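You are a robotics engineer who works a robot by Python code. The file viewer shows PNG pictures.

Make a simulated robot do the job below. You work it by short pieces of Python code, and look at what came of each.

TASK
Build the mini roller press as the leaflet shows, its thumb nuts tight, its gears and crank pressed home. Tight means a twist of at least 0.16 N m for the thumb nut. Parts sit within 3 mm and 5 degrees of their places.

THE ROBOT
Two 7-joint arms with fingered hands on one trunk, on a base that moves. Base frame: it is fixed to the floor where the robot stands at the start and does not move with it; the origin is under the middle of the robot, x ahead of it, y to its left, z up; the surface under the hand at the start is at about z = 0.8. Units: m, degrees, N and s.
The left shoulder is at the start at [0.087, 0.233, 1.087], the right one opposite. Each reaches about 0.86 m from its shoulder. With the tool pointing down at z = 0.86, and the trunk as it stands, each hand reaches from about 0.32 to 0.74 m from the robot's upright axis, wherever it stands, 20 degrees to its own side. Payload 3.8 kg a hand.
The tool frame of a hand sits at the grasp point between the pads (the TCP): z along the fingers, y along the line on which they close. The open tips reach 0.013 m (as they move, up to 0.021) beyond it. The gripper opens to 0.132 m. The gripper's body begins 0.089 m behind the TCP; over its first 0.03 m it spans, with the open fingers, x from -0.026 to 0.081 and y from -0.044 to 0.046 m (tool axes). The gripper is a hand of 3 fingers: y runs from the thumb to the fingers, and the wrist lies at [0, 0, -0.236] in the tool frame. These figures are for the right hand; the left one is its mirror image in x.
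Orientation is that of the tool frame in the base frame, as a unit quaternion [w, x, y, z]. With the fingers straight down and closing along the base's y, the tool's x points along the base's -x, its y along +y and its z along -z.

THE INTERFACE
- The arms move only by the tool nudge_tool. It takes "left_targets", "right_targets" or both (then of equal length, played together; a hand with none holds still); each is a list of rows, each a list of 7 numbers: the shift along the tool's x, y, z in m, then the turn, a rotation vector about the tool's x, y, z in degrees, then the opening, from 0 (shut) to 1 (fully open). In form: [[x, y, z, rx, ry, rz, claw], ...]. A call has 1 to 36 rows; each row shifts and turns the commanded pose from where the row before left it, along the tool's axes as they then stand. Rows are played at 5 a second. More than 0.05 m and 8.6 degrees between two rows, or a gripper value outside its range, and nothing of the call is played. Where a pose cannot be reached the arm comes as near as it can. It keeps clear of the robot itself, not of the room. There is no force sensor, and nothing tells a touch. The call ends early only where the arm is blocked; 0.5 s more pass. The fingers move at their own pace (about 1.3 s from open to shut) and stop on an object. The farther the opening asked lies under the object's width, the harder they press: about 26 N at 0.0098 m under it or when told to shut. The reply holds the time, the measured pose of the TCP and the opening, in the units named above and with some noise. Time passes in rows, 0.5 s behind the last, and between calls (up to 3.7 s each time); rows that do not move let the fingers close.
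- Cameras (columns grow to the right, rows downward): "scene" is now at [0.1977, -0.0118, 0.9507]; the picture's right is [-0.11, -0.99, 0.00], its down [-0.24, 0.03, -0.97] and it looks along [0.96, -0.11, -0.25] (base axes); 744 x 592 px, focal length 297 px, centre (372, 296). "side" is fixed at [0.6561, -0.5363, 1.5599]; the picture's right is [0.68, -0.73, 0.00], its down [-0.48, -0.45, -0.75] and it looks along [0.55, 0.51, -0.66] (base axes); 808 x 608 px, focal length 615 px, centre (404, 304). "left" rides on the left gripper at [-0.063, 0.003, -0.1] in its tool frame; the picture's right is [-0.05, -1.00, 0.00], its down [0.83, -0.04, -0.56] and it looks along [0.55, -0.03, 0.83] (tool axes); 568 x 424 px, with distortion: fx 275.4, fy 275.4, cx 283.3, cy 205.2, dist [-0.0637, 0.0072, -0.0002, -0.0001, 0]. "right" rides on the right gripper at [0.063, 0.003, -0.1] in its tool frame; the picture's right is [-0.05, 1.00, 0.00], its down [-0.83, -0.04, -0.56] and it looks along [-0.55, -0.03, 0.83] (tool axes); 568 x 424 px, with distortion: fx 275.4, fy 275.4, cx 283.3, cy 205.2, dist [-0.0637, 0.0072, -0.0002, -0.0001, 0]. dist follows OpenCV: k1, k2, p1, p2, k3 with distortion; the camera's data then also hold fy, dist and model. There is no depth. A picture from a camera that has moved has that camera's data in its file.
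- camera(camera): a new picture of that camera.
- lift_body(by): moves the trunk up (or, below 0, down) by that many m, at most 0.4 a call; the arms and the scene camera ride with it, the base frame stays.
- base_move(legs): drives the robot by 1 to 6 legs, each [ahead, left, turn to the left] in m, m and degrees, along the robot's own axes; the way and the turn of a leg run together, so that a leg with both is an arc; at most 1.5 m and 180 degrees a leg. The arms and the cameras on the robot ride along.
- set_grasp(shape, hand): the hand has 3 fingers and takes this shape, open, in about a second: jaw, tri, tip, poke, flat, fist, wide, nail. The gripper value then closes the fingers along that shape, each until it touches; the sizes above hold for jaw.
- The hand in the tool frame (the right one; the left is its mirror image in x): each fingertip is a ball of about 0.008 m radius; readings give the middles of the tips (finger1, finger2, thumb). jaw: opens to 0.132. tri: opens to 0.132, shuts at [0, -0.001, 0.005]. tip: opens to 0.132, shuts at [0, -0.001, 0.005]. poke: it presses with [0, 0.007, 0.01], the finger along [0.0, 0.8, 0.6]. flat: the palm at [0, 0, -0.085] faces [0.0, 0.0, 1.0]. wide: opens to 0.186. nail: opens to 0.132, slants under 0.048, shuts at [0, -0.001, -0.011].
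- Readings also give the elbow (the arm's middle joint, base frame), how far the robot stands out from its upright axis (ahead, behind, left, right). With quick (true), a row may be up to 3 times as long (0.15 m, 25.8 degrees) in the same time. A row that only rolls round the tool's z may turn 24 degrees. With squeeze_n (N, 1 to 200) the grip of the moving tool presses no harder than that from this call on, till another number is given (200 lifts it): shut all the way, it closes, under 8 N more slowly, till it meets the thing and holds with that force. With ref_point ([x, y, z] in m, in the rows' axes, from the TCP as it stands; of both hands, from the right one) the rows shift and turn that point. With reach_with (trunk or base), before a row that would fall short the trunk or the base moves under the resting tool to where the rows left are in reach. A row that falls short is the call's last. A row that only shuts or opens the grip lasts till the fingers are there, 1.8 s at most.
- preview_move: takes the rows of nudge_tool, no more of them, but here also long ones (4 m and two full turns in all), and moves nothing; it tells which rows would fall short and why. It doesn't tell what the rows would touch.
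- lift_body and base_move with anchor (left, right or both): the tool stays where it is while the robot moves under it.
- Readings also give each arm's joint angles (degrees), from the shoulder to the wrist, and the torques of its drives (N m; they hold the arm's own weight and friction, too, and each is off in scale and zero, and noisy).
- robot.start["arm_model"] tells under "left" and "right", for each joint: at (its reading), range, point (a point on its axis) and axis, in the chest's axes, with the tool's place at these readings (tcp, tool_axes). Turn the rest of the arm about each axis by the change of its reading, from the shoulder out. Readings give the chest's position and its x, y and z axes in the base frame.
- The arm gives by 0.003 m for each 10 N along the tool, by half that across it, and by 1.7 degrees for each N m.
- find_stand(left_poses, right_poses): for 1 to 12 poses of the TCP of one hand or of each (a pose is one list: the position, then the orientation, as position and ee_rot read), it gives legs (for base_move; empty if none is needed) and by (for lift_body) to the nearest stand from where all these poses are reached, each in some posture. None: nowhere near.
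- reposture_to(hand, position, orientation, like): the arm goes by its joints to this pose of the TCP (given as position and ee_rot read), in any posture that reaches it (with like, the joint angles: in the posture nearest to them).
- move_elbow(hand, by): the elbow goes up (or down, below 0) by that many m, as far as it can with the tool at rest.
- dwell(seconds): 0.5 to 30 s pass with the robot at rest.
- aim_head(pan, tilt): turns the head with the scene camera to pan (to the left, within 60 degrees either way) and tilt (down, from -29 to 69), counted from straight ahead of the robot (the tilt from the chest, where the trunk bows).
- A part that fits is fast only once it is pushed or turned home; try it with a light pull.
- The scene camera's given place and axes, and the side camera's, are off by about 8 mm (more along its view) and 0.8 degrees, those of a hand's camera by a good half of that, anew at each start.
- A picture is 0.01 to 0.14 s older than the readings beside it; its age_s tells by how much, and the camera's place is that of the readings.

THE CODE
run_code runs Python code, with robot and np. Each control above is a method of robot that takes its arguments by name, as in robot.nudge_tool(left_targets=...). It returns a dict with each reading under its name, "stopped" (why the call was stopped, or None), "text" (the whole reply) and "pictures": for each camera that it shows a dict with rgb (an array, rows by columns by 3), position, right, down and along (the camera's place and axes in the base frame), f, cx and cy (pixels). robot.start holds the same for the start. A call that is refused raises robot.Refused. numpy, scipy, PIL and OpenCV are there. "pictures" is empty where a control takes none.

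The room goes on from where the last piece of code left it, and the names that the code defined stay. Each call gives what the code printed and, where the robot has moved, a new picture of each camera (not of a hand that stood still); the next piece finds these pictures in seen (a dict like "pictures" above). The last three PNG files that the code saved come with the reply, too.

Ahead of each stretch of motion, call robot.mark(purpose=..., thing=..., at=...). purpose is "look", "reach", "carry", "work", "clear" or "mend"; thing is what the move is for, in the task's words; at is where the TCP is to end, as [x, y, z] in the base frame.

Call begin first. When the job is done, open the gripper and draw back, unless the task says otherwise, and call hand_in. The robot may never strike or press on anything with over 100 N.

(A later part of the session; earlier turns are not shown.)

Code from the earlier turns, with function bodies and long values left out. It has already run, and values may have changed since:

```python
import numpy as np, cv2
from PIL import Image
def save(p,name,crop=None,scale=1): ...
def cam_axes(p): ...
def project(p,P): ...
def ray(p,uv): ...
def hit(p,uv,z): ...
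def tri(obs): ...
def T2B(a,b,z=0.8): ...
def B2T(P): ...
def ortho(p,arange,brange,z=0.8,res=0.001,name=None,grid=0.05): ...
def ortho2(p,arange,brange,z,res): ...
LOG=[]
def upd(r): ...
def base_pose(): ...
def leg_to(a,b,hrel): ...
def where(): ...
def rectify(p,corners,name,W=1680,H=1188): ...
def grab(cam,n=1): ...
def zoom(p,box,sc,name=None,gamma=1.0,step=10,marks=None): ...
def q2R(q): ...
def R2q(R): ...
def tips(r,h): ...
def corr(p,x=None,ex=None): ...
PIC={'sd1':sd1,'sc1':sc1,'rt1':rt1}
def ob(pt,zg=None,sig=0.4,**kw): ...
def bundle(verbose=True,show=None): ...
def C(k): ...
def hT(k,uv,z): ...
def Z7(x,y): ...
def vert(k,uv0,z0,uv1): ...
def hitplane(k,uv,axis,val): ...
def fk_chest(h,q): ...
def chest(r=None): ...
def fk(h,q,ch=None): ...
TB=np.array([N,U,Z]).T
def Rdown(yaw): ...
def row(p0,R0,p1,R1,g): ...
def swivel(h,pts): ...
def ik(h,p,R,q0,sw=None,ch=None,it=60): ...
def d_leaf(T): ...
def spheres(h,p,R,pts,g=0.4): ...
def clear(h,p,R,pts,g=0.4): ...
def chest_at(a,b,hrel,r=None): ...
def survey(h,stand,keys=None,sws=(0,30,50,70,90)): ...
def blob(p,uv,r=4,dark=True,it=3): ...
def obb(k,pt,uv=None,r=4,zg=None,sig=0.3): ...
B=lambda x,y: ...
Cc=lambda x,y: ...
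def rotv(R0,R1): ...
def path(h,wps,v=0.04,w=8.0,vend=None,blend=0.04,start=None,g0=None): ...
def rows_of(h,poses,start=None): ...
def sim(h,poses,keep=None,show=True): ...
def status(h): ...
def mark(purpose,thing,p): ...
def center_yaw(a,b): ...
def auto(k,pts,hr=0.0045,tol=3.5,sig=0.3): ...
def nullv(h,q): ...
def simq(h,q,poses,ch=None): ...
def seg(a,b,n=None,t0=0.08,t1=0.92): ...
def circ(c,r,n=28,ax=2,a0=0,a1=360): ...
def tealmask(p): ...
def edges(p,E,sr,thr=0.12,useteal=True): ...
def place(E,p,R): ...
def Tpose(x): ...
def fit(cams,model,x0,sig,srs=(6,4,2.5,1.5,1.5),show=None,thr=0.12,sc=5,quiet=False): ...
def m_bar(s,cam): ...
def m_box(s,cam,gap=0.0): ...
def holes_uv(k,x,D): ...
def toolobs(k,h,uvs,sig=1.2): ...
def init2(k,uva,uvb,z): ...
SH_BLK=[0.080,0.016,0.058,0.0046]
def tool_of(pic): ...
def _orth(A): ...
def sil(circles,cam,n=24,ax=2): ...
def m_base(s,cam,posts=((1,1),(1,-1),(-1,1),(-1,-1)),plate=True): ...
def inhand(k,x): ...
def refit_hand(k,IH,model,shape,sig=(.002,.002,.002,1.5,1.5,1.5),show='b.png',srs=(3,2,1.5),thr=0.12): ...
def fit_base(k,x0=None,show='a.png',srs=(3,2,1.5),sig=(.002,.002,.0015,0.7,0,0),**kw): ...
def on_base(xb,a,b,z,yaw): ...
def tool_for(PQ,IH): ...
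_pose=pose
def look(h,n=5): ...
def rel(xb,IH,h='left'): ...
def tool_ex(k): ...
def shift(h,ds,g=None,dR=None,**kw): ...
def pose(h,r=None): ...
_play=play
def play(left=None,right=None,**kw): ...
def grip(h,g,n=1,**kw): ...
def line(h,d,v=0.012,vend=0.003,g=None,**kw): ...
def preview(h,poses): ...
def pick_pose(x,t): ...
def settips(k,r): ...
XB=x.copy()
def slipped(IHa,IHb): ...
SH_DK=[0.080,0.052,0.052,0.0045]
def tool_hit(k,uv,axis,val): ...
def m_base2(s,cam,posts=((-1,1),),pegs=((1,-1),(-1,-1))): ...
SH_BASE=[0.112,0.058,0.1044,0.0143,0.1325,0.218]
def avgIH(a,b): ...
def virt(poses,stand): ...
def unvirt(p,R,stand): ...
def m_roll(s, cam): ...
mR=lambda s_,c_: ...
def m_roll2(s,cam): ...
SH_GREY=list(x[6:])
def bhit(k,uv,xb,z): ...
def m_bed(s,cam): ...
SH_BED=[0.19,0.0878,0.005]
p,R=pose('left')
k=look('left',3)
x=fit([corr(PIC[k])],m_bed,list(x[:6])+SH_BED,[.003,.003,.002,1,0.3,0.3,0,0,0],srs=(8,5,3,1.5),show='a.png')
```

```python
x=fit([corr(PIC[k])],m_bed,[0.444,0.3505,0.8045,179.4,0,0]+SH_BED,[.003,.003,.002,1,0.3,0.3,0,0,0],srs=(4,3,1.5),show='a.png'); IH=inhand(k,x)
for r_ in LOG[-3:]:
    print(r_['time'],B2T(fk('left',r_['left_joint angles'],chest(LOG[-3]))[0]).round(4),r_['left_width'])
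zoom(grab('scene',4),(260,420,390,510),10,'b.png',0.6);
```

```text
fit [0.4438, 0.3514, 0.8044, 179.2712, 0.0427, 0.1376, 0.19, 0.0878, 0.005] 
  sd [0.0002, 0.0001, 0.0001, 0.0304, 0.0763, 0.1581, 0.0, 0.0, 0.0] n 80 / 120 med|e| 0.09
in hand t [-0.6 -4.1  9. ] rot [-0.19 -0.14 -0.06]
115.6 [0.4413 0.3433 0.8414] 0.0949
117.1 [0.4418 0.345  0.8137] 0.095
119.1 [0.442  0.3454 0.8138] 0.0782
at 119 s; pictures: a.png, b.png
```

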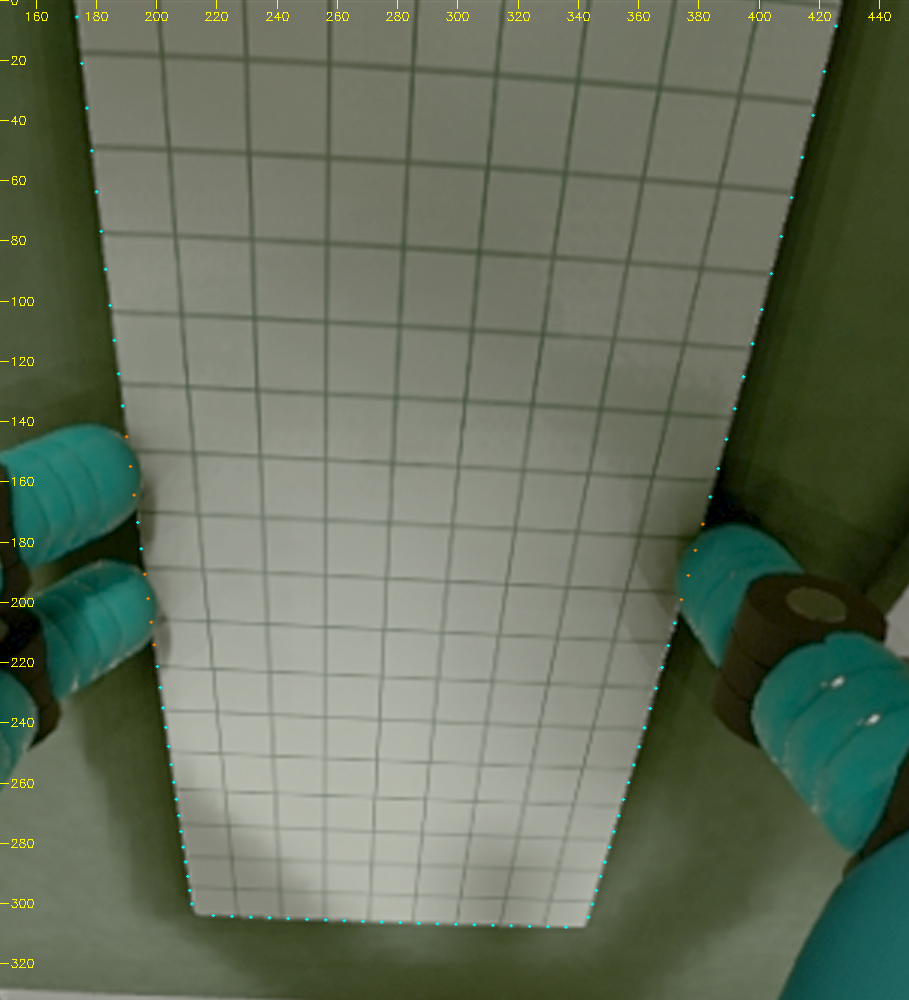

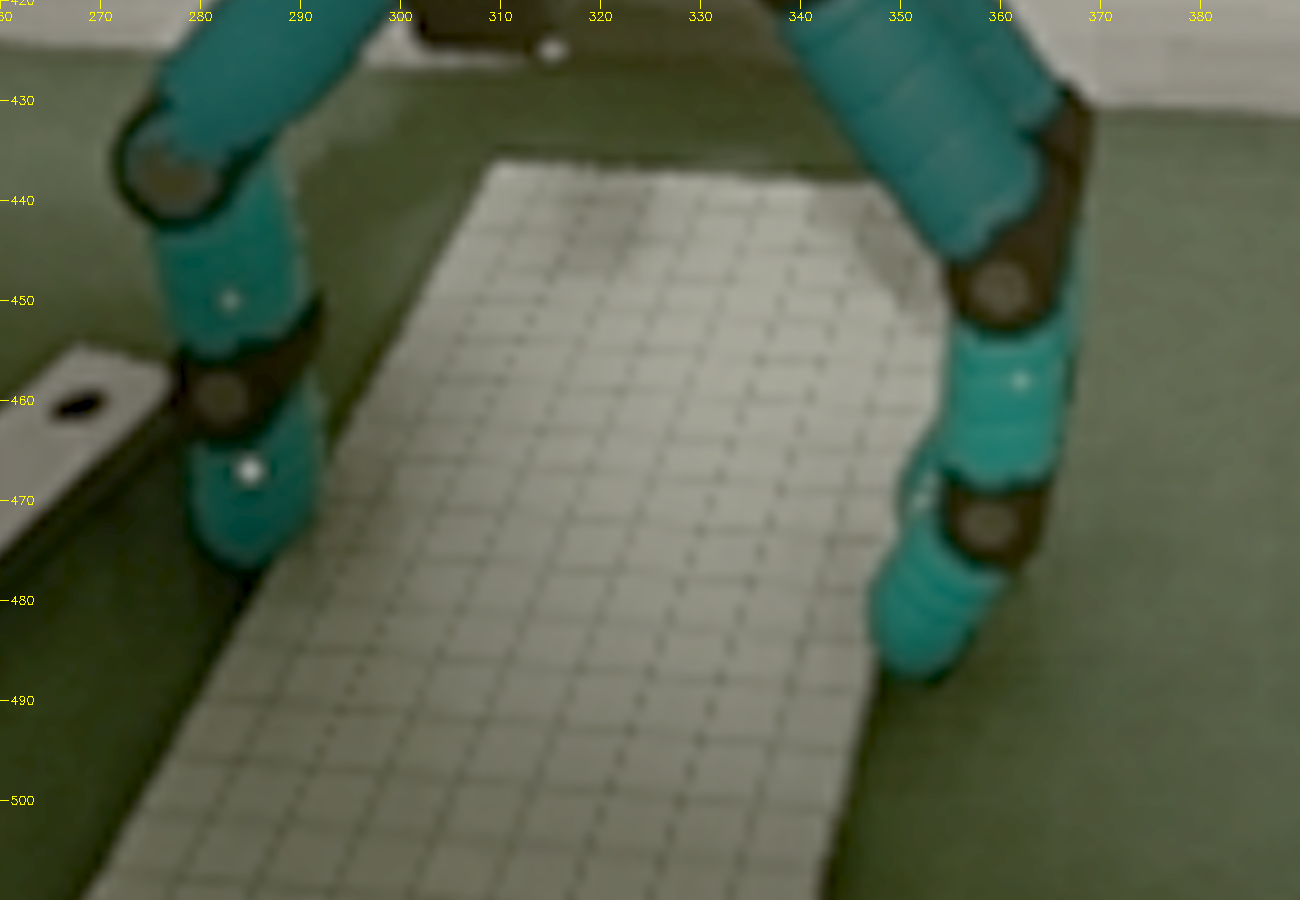

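```python
p,R=pose('left'); p1=p+R@np.array([0,-0.0035,0]); 
play([(p,R,0.715),(p1,R,0.715),(p1-[0,0,0.001],R,0.715),(p1-[0,0,0.0018],R,0.715)],squeeze_n=7)
k=look('left',2)
x=fit([corr(PIC[k])],m_bed,list(x[:6])+SH_BED,[.003,.003,.002,1,0.3,0.3,0,0,0],srs=(8,5,3,1.5),quiet=True); IH=inhand(k,x)
grip('left',0.0,n=3,squeeze_n=7)
k=look('left',2)
x=fit([corr(PIC[k])],m_bed,list(x[:6])+SH_BED,[.003,.003,.002,1,0.3,0.3,0,0,0],srs=(12,8,5,3,1.5),show='a.png'); IH=inhand(k,x)
```

```text
["left joints allow a turn about the tool's z of: [310.0, -40.0]"]
left t=121.2 TCP [0.4443 0.347  0.8136] yaw 179.2 tilt 0.2 w 0.0948 q [98.5, 49.4, -116.8, 74.1, -67.0, 53.0, 141.5] sw 40 {'leaf': (0.087, 'upper'), 'back': (0.105, 'hand'), 'far': (0.254, 'upper')}
   tips [[-0.0118, 0.0563, 0.005], [0.0125, 0.0566, 0.0051], [0.0003, -0.0575, 0.0036]] tq [13.64, 4.42, 3.12, -2.59, -0.23, 0.41, 0.01]
   err mm [-0.1 -3.7  2. ] deg [-0.25 -0.06  0.  ]
in hand t [-1.  -2.5  8. ] rot [ 0.13 -0.2  -0.1 ]
["left joints allow a turn about the tool's z of: [310.0, -40.0]"]
left t=122.5 TCP [0.4438 0.3472 0.815 ] yaw 179.2 tilt 0.5 w 0.0822 q [98.5, 49.5, -116.7, 74.2, -66.9, 52.9, 141.5] sw 40 {'leaf': (0.087, 'upper'), 'back': (0.106, 'hand'), 'far': (0.255, 'upper')}
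   tips [[-0.0121, 0.0457, 0.0051], [0.0121, 0.0476, 0.0056], [0.0003, -0.0575, 0.0036]] tq [12.9, 5.11, 2.47, -2.3, -0.43, 0.51, 0.02]
   err mm [-1.3 -0.9  1.5] deg [-0.18 -0.04  0.07]
fit [0.4439, 0.3517, 0.8055, 179.1296, 0.1815, 0.1259, 0.19, 0.0878, 0.005] 
  sd [0.0002, 0.0001, 0.0001, 0.0307, 0.0769, 0.1516, 0.0, 0.0, 0.0] n 85 / 120 med|e| 0.08
in hand t [-1.1 -5.2  8.7] rot [ 0.21 -0.26 -0.  ]
at 122 s; pictures: scene, left, side, a.png
```

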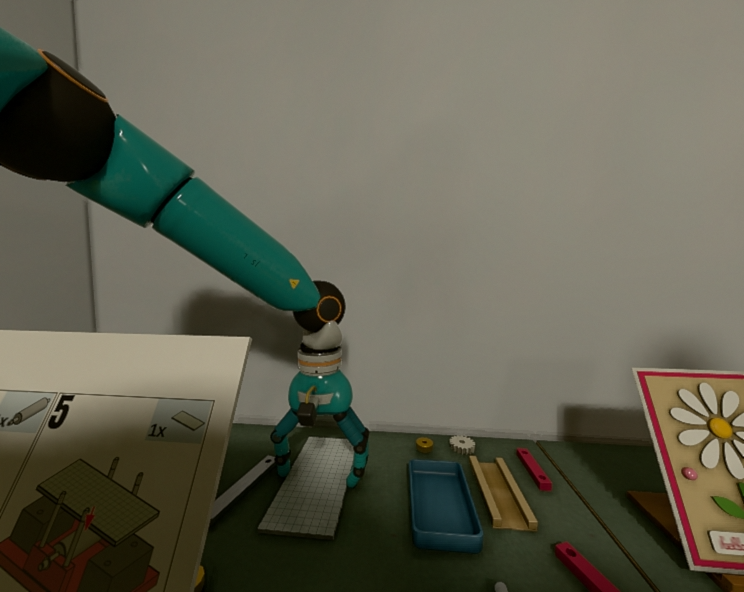

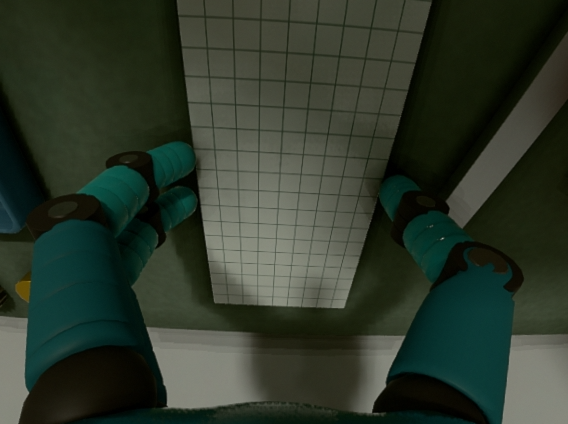

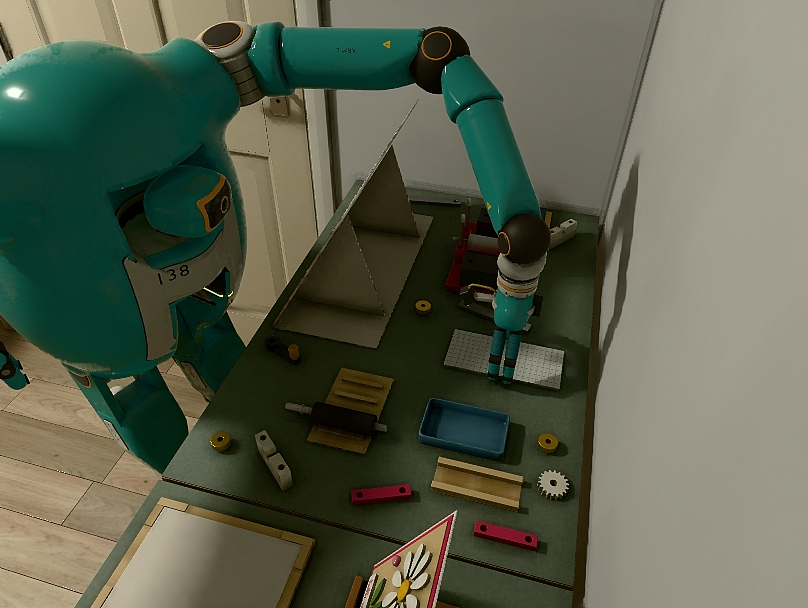

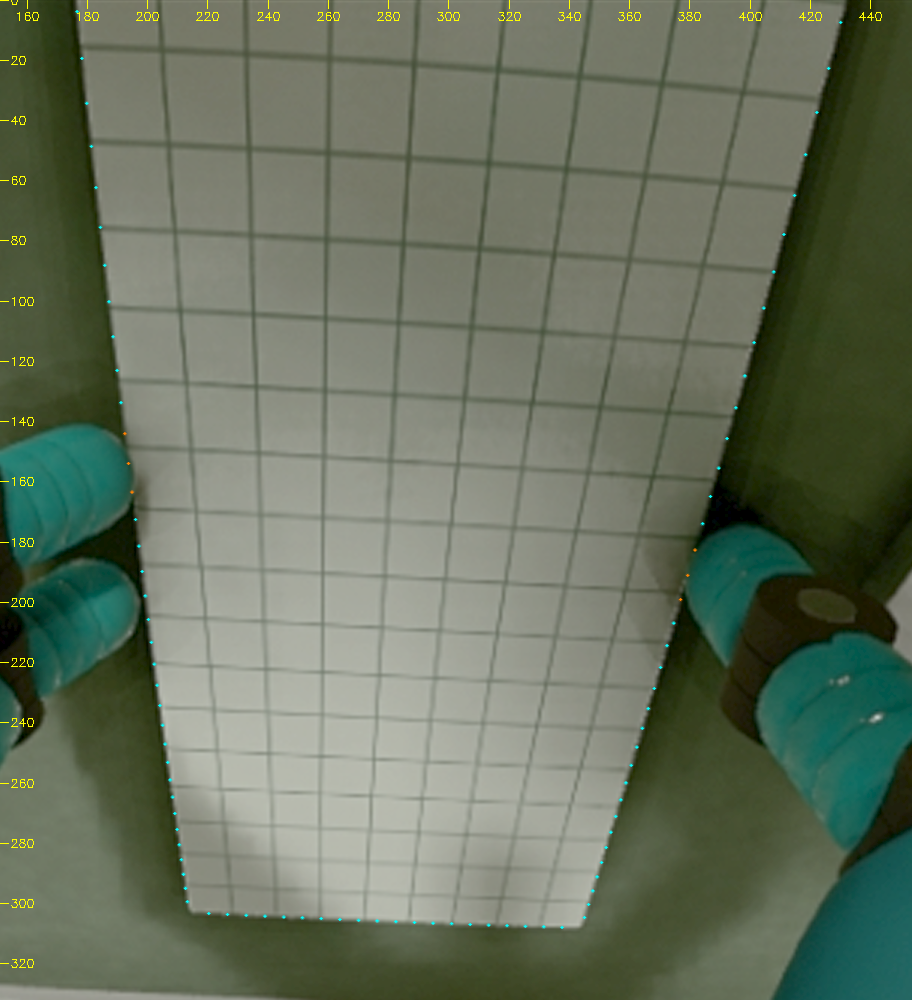

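```python
import inspect
print(status('left'))
```

```text
left t=122.5 TCP [0.4449 0.3465 0.8143] yaw 179.1 tilt 0.6 w 0.0822 q [98.5, 49.5, -116.7, 74.2, -66.9, 52.9, 141.5] sw 40 {'leaf': (0.087, 'upper'), 'back': (0.105, 'hand'), 'far': (0.255, 'upper')}
   tips [[-0.0121, 0.0457, 0.0051], [0.0121, 0.0476, 0.0056], [0.0003, -0.0575, 0.0036]] tq [12.9, 5.11, 2.47, -2.3, -0.43, 0.51, 0.02]
None
at 122 s; pictures: none, as the robot has not moved
```

```python
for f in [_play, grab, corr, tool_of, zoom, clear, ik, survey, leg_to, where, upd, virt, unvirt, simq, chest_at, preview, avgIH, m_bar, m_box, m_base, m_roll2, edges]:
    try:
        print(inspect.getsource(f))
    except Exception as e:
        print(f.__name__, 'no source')
print(SH_BED, SH_BASE, SH_BLK, SH_DK, SH_GREY, XB)
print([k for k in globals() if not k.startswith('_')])
k=look('left',3); Image.fromarray(PIC[k]['rgb'].astype(np.uint8)).resize((1136,848)).save('a.png')
s=grab('side',3); Image.fromarray(s['rgb'].astype(np.uint8)).save('b.png')
s=grab('scene',3); Image.fromarray(s['rgb'].astype(np.uint8)).save('c.png')
```

```text
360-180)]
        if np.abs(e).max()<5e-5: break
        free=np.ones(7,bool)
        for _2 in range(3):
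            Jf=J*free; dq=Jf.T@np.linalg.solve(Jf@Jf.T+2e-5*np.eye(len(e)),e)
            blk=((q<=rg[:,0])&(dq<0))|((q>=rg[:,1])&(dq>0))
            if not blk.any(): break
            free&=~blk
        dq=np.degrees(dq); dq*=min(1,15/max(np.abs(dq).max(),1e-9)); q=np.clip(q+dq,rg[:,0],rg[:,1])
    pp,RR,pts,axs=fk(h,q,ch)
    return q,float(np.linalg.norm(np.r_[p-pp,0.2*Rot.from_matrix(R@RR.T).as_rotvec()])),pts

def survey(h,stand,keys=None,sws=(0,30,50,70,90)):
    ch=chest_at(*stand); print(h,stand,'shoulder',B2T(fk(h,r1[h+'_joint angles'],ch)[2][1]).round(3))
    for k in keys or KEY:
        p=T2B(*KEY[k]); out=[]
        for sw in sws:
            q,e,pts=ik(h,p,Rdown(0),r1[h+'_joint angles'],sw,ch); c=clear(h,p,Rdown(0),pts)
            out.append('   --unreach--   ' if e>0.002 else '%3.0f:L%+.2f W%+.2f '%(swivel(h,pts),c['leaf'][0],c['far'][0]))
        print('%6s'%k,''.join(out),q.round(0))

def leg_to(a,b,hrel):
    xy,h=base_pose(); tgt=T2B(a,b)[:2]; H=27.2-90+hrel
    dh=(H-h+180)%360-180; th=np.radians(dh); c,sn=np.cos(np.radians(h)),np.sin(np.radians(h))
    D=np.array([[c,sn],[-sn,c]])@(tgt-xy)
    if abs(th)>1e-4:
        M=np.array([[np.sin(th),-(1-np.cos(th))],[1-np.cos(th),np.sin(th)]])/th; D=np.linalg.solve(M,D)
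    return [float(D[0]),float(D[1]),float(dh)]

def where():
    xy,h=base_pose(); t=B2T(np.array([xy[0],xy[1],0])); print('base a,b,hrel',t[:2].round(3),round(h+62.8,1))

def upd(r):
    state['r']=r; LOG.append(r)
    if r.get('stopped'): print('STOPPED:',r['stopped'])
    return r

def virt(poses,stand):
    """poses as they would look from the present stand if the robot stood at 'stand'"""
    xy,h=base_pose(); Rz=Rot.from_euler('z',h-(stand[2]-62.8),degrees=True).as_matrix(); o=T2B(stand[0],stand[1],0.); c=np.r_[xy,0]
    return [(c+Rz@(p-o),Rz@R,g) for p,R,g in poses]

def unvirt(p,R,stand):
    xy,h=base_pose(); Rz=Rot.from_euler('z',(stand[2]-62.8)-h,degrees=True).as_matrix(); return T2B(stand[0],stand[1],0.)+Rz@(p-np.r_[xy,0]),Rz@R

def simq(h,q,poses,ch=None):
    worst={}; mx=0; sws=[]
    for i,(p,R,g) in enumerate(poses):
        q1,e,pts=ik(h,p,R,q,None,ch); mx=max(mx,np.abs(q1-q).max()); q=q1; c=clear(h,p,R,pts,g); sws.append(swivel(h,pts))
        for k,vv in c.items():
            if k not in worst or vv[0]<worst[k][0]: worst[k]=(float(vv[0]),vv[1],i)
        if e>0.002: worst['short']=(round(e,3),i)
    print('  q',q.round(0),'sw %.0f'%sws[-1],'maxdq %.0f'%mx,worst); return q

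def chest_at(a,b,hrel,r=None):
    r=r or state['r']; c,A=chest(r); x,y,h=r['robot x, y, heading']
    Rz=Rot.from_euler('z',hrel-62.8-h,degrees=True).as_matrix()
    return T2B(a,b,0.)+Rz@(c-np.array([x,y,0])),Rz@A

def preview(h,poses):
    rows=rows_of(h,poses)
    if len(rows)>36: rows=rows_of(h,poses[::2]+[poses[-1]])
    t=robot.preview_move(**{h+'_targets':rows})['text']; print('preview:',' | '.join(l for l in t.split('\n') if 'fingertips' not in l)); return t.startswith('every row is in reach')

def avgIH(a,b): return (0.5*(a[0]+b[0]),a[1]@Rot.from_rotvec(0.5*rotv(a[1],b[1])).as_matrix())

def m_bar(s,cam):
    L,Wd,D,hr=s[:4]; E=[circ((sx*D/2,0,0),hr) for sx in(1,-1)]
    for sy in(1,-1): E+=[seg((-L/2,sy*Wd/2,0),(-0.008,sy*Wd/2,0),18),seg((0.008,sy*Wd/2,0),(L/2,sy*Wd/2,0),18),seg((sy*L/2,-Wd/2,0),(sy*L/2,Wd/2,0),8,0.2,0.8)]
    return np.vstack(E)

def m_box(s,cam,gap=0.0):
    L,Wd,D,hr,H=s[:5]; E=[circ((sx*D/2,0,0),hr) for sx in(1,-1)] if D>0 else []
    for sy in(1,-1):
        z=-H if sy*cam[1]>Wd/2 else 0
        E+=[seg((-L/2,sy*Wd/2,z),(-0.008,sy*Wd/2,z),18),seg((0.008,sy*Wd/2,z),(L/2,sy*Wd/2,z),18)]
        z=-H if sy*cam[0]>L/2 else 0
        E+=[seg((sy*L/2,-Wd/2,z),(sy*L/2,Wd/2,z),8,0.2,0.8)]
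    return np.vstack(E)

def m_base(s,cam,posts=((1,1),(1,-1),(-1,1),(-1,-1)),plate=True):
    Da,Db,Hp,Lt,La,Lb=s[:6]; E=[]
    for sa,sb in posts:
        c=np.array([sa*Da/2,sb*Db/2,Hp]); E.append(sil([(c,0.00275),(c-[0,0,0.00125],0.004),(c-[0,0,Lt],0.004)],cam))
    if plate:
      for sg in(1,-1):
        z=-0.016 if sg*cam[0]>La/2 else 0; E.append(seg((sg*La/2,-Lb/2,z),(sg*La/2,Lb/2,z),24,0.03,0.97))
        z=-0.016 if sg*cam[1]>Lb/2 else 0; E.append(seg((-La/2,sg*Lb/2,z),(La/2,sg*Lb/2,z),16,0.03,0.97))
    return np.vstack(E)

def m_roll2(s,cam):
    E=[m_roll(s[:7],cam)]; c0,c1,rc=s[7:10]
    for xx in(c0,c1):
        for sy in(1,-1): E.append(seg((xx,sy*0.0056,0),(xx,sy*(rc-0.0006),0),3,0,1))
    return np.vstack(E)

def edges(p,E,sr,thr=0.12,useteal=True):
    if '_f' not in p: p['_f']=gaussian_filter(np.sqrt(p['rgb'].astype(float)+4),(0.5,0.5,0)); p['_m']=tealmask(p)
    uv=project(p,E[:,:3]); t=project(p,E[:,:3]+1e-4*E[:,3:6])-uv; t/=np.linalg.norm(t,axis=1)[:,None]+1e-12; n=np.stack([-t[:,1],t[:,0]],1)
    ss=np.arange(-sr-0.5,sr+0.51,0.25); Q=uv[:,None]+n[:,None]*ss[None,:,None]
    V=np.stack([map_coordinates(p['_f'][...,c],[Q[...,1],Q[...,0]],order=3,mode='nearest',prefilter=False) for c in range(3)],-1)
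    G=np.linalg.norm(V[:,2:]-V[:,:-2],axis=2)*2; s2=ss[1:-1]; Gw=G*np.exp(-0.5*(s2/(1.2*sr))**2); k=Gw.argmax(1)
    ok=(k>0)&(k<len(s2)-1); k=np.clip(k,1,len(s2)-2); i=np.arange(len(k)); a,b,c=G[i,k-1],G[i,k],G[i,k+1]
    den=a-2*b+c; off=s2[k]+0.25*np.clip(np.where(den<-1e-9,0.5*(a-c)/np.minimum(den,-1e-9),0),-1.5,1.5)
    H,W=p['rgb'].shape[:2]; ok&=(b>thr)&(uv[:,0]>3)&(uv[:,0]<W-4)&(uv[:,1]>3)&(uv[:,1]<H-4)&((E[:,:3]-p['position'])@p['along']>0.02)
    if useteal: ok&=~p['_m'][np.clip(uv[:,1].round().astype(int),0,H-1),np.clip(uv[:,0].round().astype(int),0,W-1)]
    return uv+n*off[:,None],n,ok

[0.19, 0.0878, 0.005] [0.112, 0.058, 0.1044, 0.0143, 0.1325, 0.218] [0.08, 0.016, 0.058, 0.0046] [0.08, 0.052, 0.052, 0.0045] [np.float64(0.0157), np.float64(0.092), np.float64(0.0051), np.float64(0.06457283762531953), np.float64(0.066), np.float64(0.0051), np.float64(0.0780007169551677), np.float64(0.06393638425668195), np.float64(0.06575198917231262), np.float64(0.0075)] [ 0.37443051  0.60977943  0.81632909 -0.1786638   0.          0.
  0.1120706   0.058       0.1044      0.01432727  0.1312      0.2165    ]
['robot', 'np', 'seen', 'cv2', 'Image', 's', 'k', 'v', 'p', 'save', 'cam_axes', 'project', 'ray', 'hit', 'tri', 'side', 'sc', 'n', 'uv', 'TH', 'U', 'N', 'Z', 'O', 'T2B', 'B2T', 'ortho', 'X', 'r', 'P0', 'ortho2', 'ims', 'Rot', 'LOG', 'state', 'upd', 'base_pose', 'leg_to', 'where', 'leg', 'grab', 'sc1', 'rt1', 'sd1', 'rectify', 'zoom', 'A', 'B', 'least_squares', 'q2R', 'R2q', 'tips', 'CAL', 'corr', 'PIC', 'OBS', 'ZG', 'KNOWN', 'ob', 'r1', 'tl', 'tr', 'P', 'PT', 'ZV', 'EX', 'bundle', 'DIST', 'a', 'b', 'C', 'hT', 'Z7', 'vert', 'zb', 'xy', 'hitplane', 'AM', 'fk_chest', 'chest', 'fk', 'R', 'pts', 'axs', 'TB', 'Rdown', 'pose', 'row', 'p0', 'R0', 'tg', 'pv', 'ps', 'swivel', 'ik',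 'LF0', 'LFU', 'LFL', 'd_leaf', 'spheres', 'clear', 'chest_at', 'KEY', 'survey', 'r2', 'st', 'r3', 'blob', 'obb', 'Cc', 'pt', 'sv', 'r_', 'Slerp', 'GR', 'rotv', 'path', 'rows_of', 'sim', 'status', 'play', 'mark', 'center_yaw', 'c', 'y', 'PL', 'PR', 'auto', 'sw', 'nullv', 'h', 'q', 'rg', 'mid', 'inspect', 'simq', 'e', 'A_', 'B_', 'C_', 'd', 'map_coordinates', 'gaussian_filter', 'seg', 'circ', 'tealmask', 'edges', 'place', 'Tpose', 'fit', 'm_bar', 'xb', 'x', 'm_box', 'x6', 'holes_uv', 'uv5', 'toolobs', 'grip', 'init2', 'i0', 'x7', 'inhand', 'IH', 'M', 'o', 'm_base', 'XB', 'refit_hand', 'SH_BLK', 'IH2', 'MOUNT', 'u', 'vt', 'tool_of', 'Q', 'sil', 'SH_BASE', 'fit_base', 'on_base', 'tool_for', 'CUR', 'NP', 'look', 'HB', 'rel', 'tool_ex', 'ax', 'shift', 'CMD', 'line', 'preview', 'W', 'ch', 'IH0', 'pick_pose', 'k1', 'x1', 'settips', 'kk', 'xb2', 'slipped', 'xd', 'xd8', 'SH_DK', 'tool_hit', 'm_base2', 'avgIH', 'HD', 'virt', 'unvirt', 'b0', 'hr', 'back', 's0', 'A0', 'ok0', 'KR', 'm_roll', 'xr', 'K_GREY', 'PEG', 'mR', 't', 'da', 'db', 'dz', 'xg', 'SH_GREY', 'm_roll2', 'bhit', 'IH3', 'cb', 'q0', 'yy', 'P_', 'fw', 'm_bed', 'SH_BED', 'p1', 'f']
at 122 s; pictures: a.png, b.png, c.png
```

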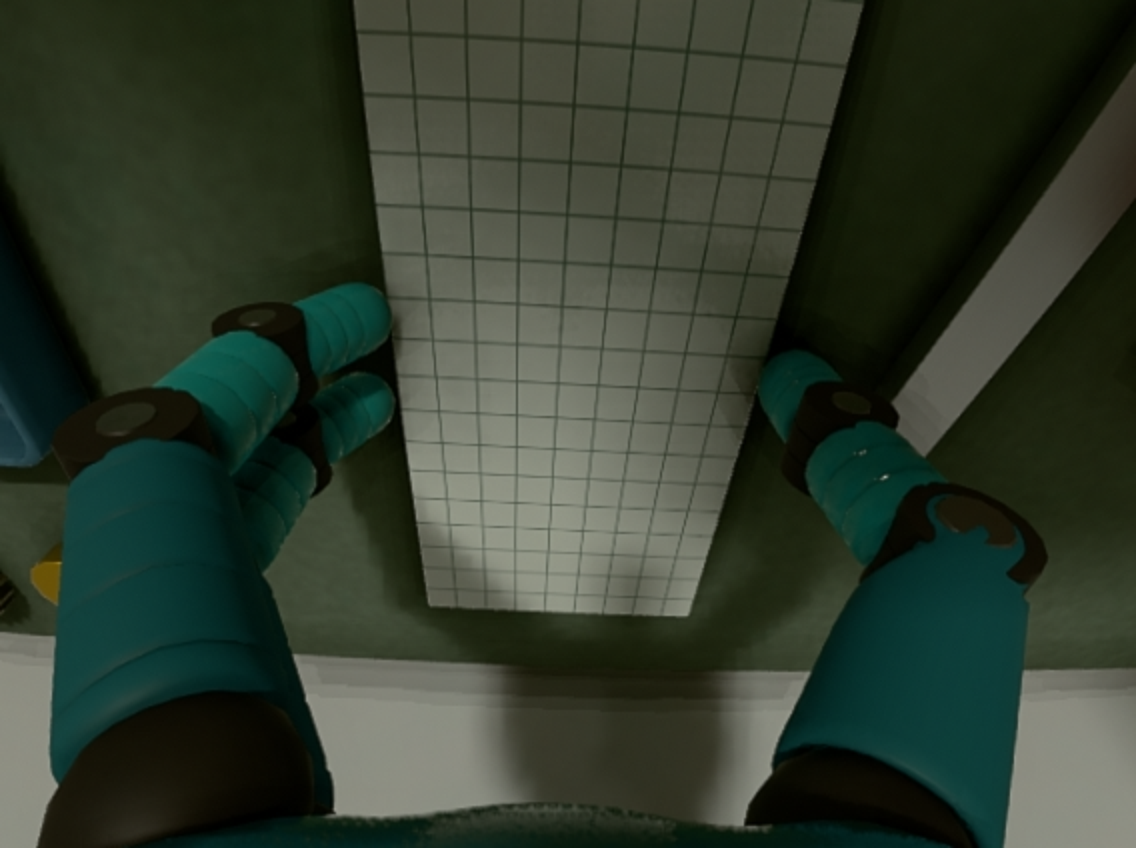

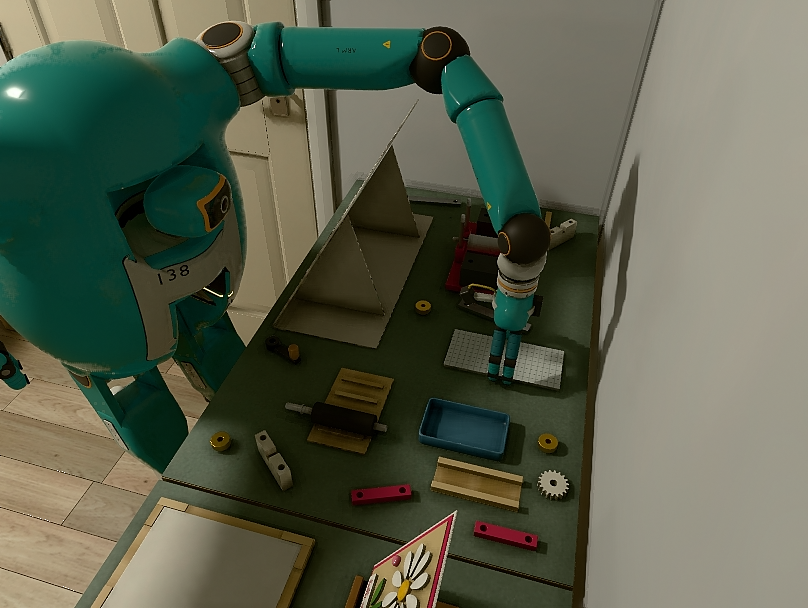

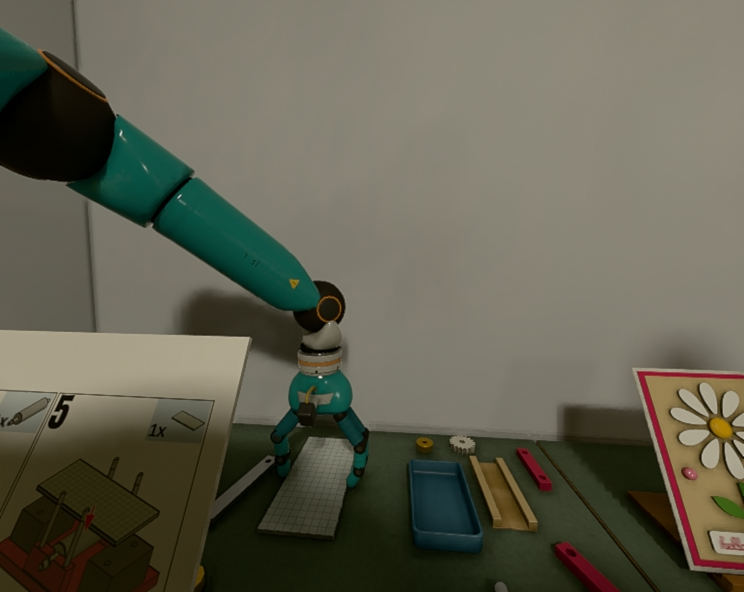

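```python
p,R=pose('left')
mark('carry','bed',p+[0,0,0.02])
r=shift('left',[(0,0,0.0003),(0,0,0.0004),(0,0,0.0004),(0,0,0.0004),(0,0,0.0005)],g=0,squeeze_n=10)
k=look('left',4)
xb_=fit([corr(PIC[k])],m_bed,[0.444,0.3517,0.805,179.1,0,0]+SH_BED,[.003,.003,.002,1.5,1.5,1.5,0,0,0],srs=(5,3,2,1.5),show='a.png')
IH=inhand(k,xb_)
```

```text
["left joints allow a turn about the tool's z of: [310.0, -40.0]"]
left t=123.8 TCP [0.4421 0.3494 0.8151] yaw 179.2 tilt 0.2 w 0.0774 q [98.8, 49.6, -116.9, 74.3, -67.0, 53.3, 141.7] sw 40 {'leaf': (0.088, 'upper'), 'back': (0.107, 'hand'), 'far': (0.255, 'upper')}
   tips [[-0.0121, 0.0457, 0.0051], [0.0126, 0.0451, 0.0048], [0.0001, -0.0532, 0.0046]] tq [14.5, 4.27, 3.51, -2.57, -0.18, 0.24, 0.05]
   err mm [-2.8  2.9 -1.2] deg [ 0.46 -0.25 -0.08]
fit [0.4444, 0.3538, 0.8065, 179.1954, 0.096, 0.2163, 0.19, 0.0878, 0.005] 
  sd [0.0002, 0.0001, 0.0001, 0.0304, 0.0788, 0.1893, 0.0, 0.0, 0.0] n 79 / 120 med|e| 0.07
in hand t [-0.9 -4.2  9.8] rot [-0.29 -0.22 -0.03]
at 124 s; pictures: scene, left, side, a.png
```

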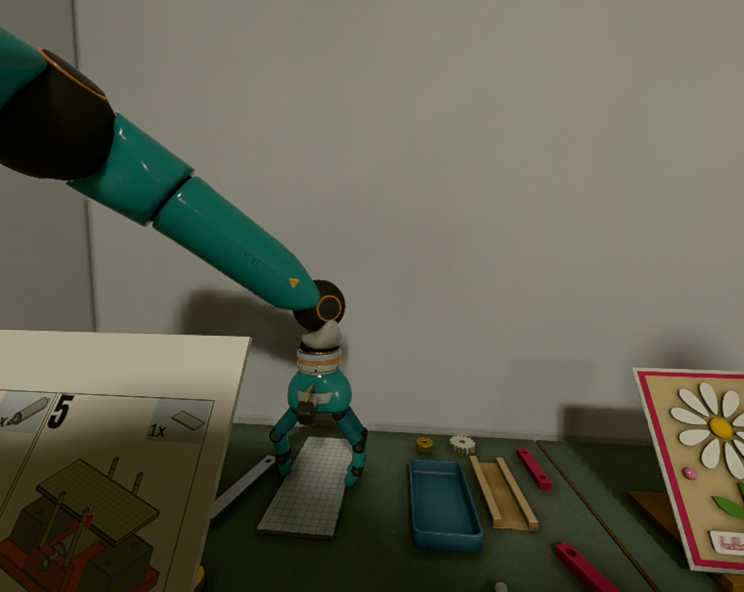

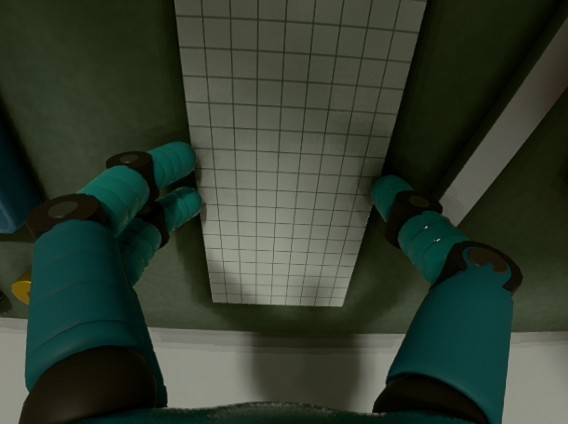

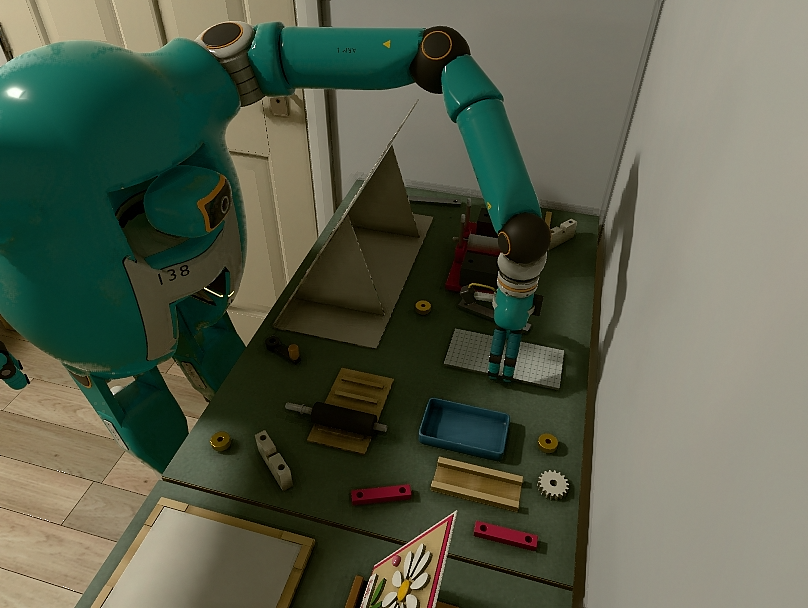

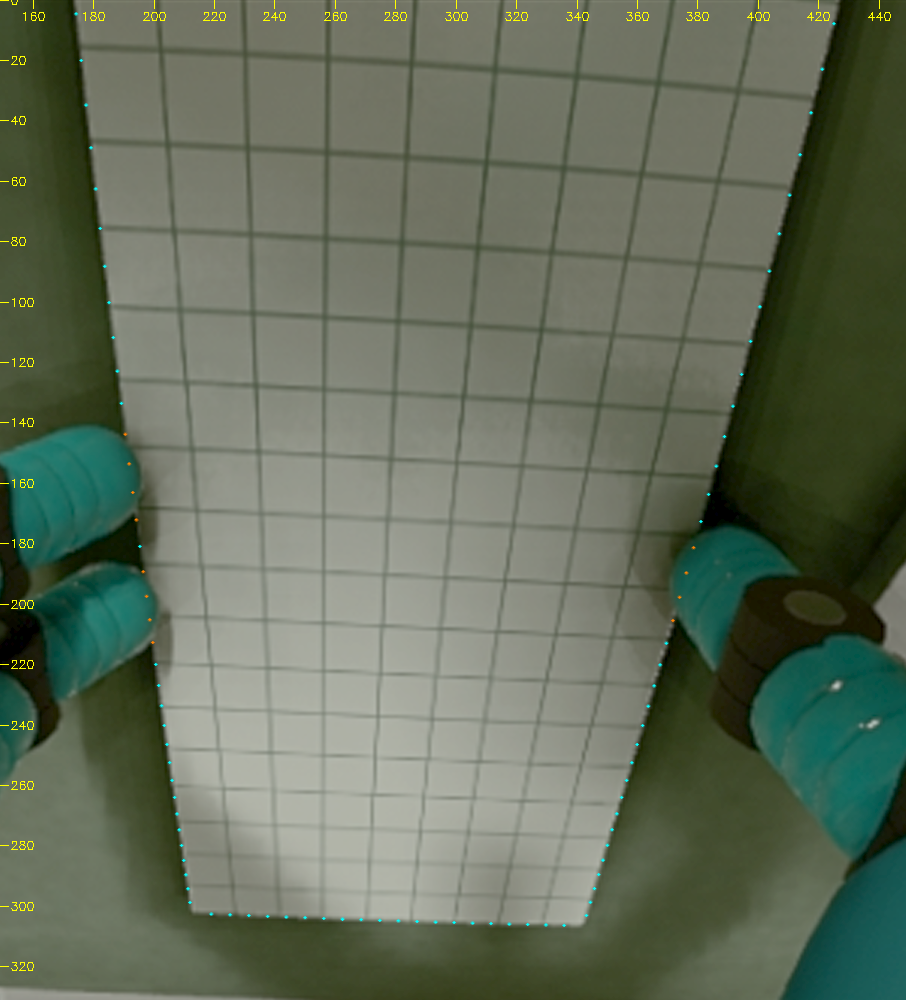

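```python
IH0=IH
r=shift('left',[(0,0,0.001),(0,0,0.002),(0,0,0.002)],g=0.50,squeeze_n=10)
k=look('left',4)
IH,x=refit_hand(k,IH0,m_bed,SH_BED,sig=(.002,.002,.003,1.5,1.5,1.5),srs=(6,4,2,1.5),show='a.png')
slipped(IH0,IH)
```

```text
["left joints allow a turn about the tool's z of: [310.0, -40.0]"]
left t=124.9 TCP [0.4428 0.3499 0.8201] yaw 179.2 tilt 0.2 w 0.0652 q [99.2, 49.9, -116.9, 74.7, -67.0, 53.6, 141.7] sw 40 {'leaf': (0.089, 'upper'), 'back': (0.107, 'hand'), 'far': (0.254, 'upper')}
   tips [[-0.0121, 0.0389, 0.0045], [0.0121, 0.0393, 0.0046], [-0.0001, -0.0435, 0.0036]] tq [14.78, 4.69, 4.77, -2.81, -0.04, 0.0, -0.05]
   err mm [-2.4  0.3 -1.2] deg [ 0.05 -0.12 -0.03]
fit [0.4436, 0.3546, 0.8055, 179.3248, 0.0328, 0.0368, 0.19, 0.0878, 0.005] 
  sd [0.0003, 0.0001, 0.0001, 0.0319, 0.0857, 0.1922, 0.0, 0.0, 0.0] n 75 / 120 med|e| 0.08
in hand t [-1.  -4.7 14. ] rot [-0.19 -0.21 -0.1 ]
slip mm 4.2 deg 0.1
at 125 s; pictures: scene, left, side, a.png
```

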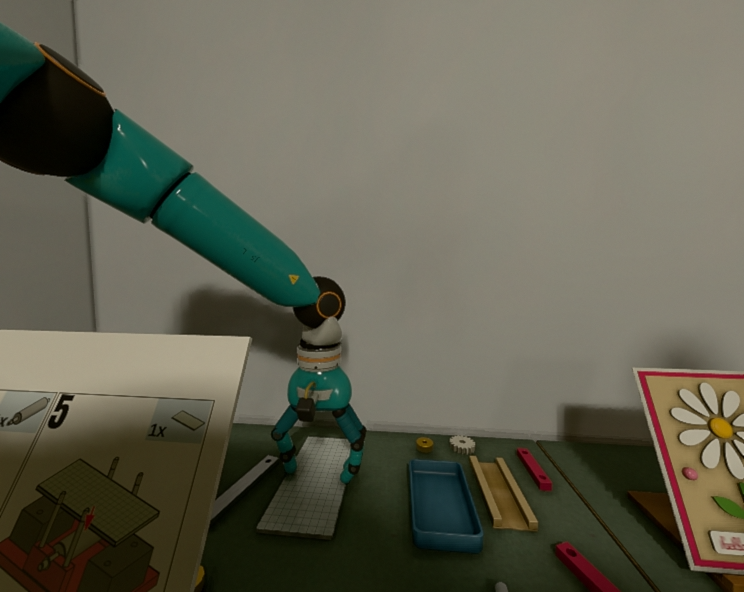

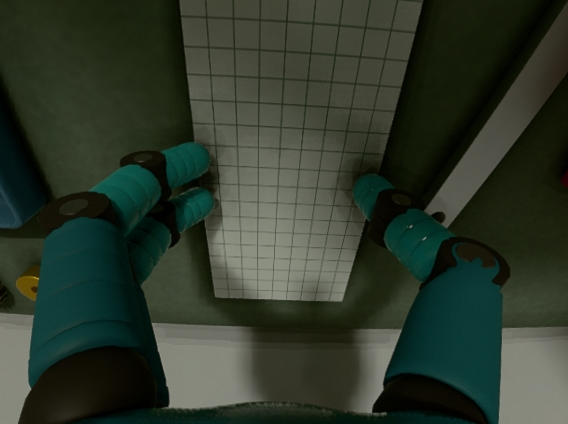

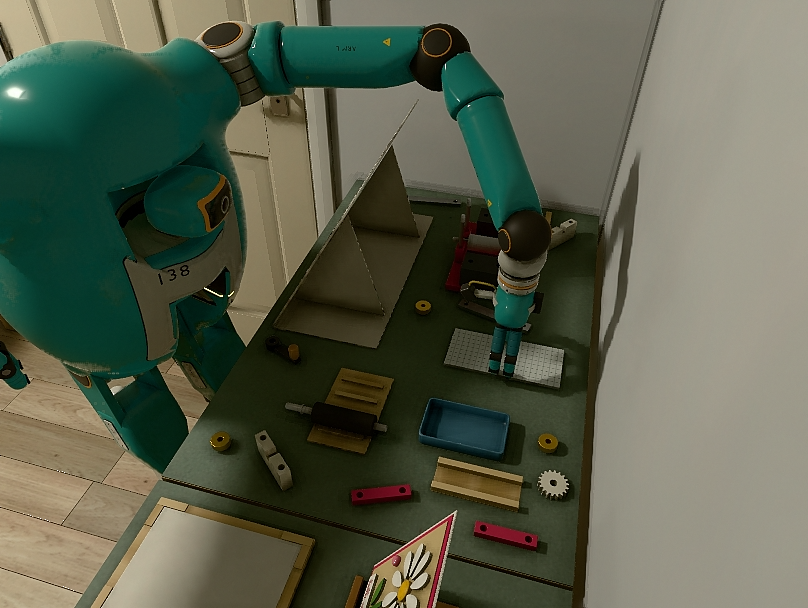

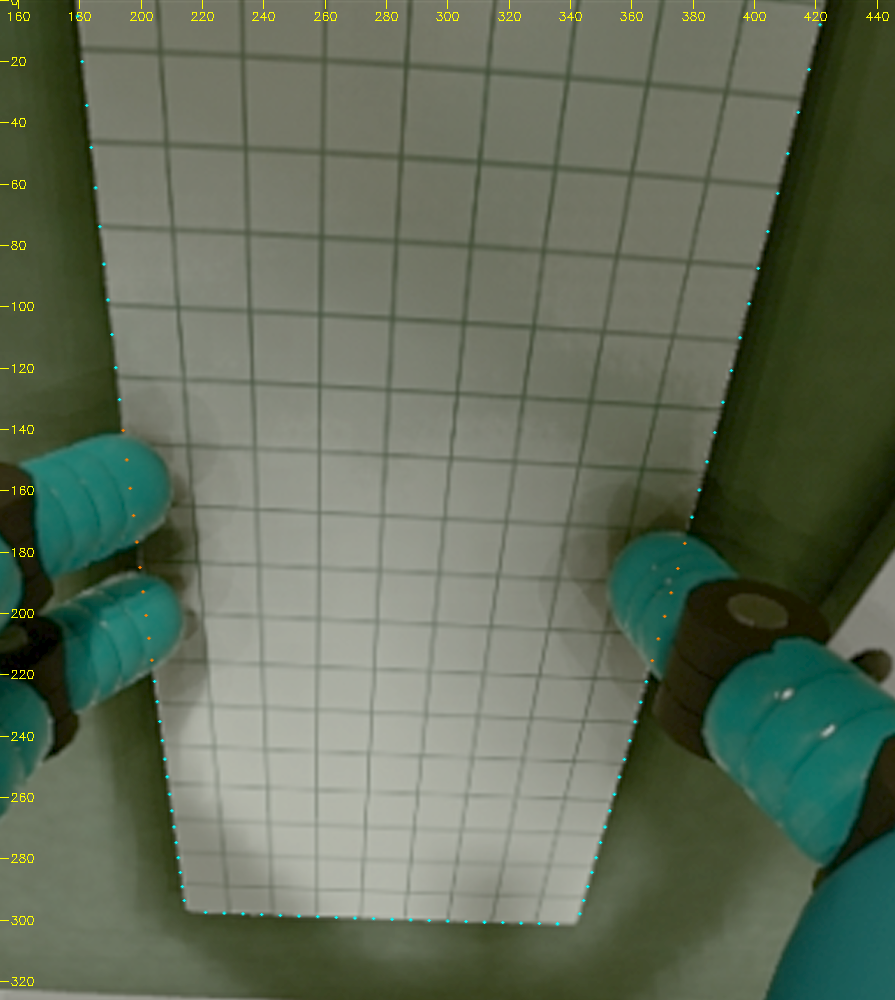

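```python
for r in LOG[-14:]:
    p,R=_pose('left',r); Rt=TB.T@R
    print(r['time'],B2T(p).round(4),'w',r['left_width'],(np.array(r['left_fingertips'])[:,1:]*1000).round(1).tolist(),r['left_joint torques'],'ydir z %.2f'%np.degrees(Rt[2,1]))
s=grab('scene',8); s2=grab('side',8)
zoom(s,(245,505,355,550),12,'a.png',0.7,step=10)
zoom(s2,(435,320,575,400),9,'b.png',0.7,step=10)
PIC['scb']=s; PIC['sdb']=s2
print(np.round(s['rgb'][528:545,300].astype(int).mean(1)))
```

```text
103.7 [0.3726 0.6089 0.8476] w 0.0408 [[28.2, 4.9], [28.3, 5.2], [-29.0, 3.6]] [11.79, 3.62, 4.95, -2.81, 0.01, -0.04, 0.0] ydir z -0.32
106.6 [0.3757 0.3645 0.9004] w 0.1017 [[59.9, 5.0], [58.6, 6.2], [-60.5, 4.9]] [15.65, 3.4, 5.43, -2.86, -0.08, -0.16, 0.05] ydir z 0.04
108.2 [0.4412 0.3449 0.9019] w 0.1021 [[59.6, 5.1], [58.6, 6.2], [-60.5, 4.9]] [14.43, 3.16, 5.32, -3.22, 0.02, -0.12, 0.0] ydir z 0.04
109.8 [0.4429 0.3438 0.8146] w 0.1021 [[59.6, 5.1], [58.6, 6.2], [-60.5, 4.9]] [15.75, 4.28, 4.79, -2.46, -0.05, -0.15, 0.05] ydir z 0.00
110.3 [0.4427 0.3434 0.8126] w 0.1021 [[59.6, 5.1], [60.3, 6.9], [-60.5, 4.9]] [14.03, 3.53, 4.59, -2.99, -0.05, -0.27, 0.02] ydir z 0.04
111.0 [0.4407 0.3436 0.814 ] w 0.0918 [[53.6, 5.5], [53.7, 5.1], [-54.9, 4.0]] [14.2, 4.25, 3.9, -2.49, -0.09, 0.13, -0.02] ydir z 0.12
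112.5 [0.441  0.3433 0.8416] w 0.0562 [[34.3, 4.6], [33.9, 4.9], [-39.1, 4.4]] [15.58, 4.28, 5.2, -2.78, 0.03, 0.04, 0.01] ydir z -0.08
115.6 [0.441  0.3433 0.8414] w 0.0949 [[55.8, 4.5], [54.6, 5.4], [-56.7, 3.7]] [15.44, 4.0, 5.07, -2.92, 0.01, -0.04, 0.0] ydir z -0.08
117.1 [0.4412 0.3459 0.8141] w 0.095 [[55.8, 4.5], [54.6, 5.4], [-56.7, 3.7]] [14.98, 4.76, 4.77, -2.54, -0.08, -0.2, -0.01] ydir z -0.12
119.1 [0.4411 0.3464 0.8138] w 0.0782 [[45.8, 4.8], [45.9, 5.0], [-52.7, 4.0]] [14.75, 3.52, 4.11, -2.62, -0.02, 0.05, 0.06] ydir z -0.12
121.2 [0.4443 0.347  0.8136] w 0.0948 [[56.3, 5.0], [56.6, 5.1], [-57.5, 3.6]] [13.64, 4.42, 3.12, -2.59, -0.23, 0.41, 0.01] ydir z 0.19
122.5 [0.4438 0.3472 0.815 ] w 0.0822 [[45.7, 5.1], [47.6, 5.6], [-57.5, 3.6]] [12.9, 5.11, 2.47, -2.3, -0.43, 0.51, 0.02] ydir z 0.39
123.8 [0.4421 0.3494 0.8151] w 0.0774 [[45.7, 5.1], [45.1, 4.8], [-53.2, 4.6]] [14.5, 4.27, 3.51, -2.57, -0.18, 0.24, 0.05] ydir z -0.12
124.9 [0.4428 0.3499 0.8201] w 0.0652 [[38.9, 4.5], [39.3, 4.6], [-43.5, 3.6]] [14.78, 4.69, 4.77, -2.81, -0.04, 0.0, -0.05] ydir z -0.12
[51. 51. 52. 53. 43. 19. 12. 14. 12.  5.  5.  8.  9. 10. 10. 11. 13.]
at 125 s; pictures: a.png, b.png
```

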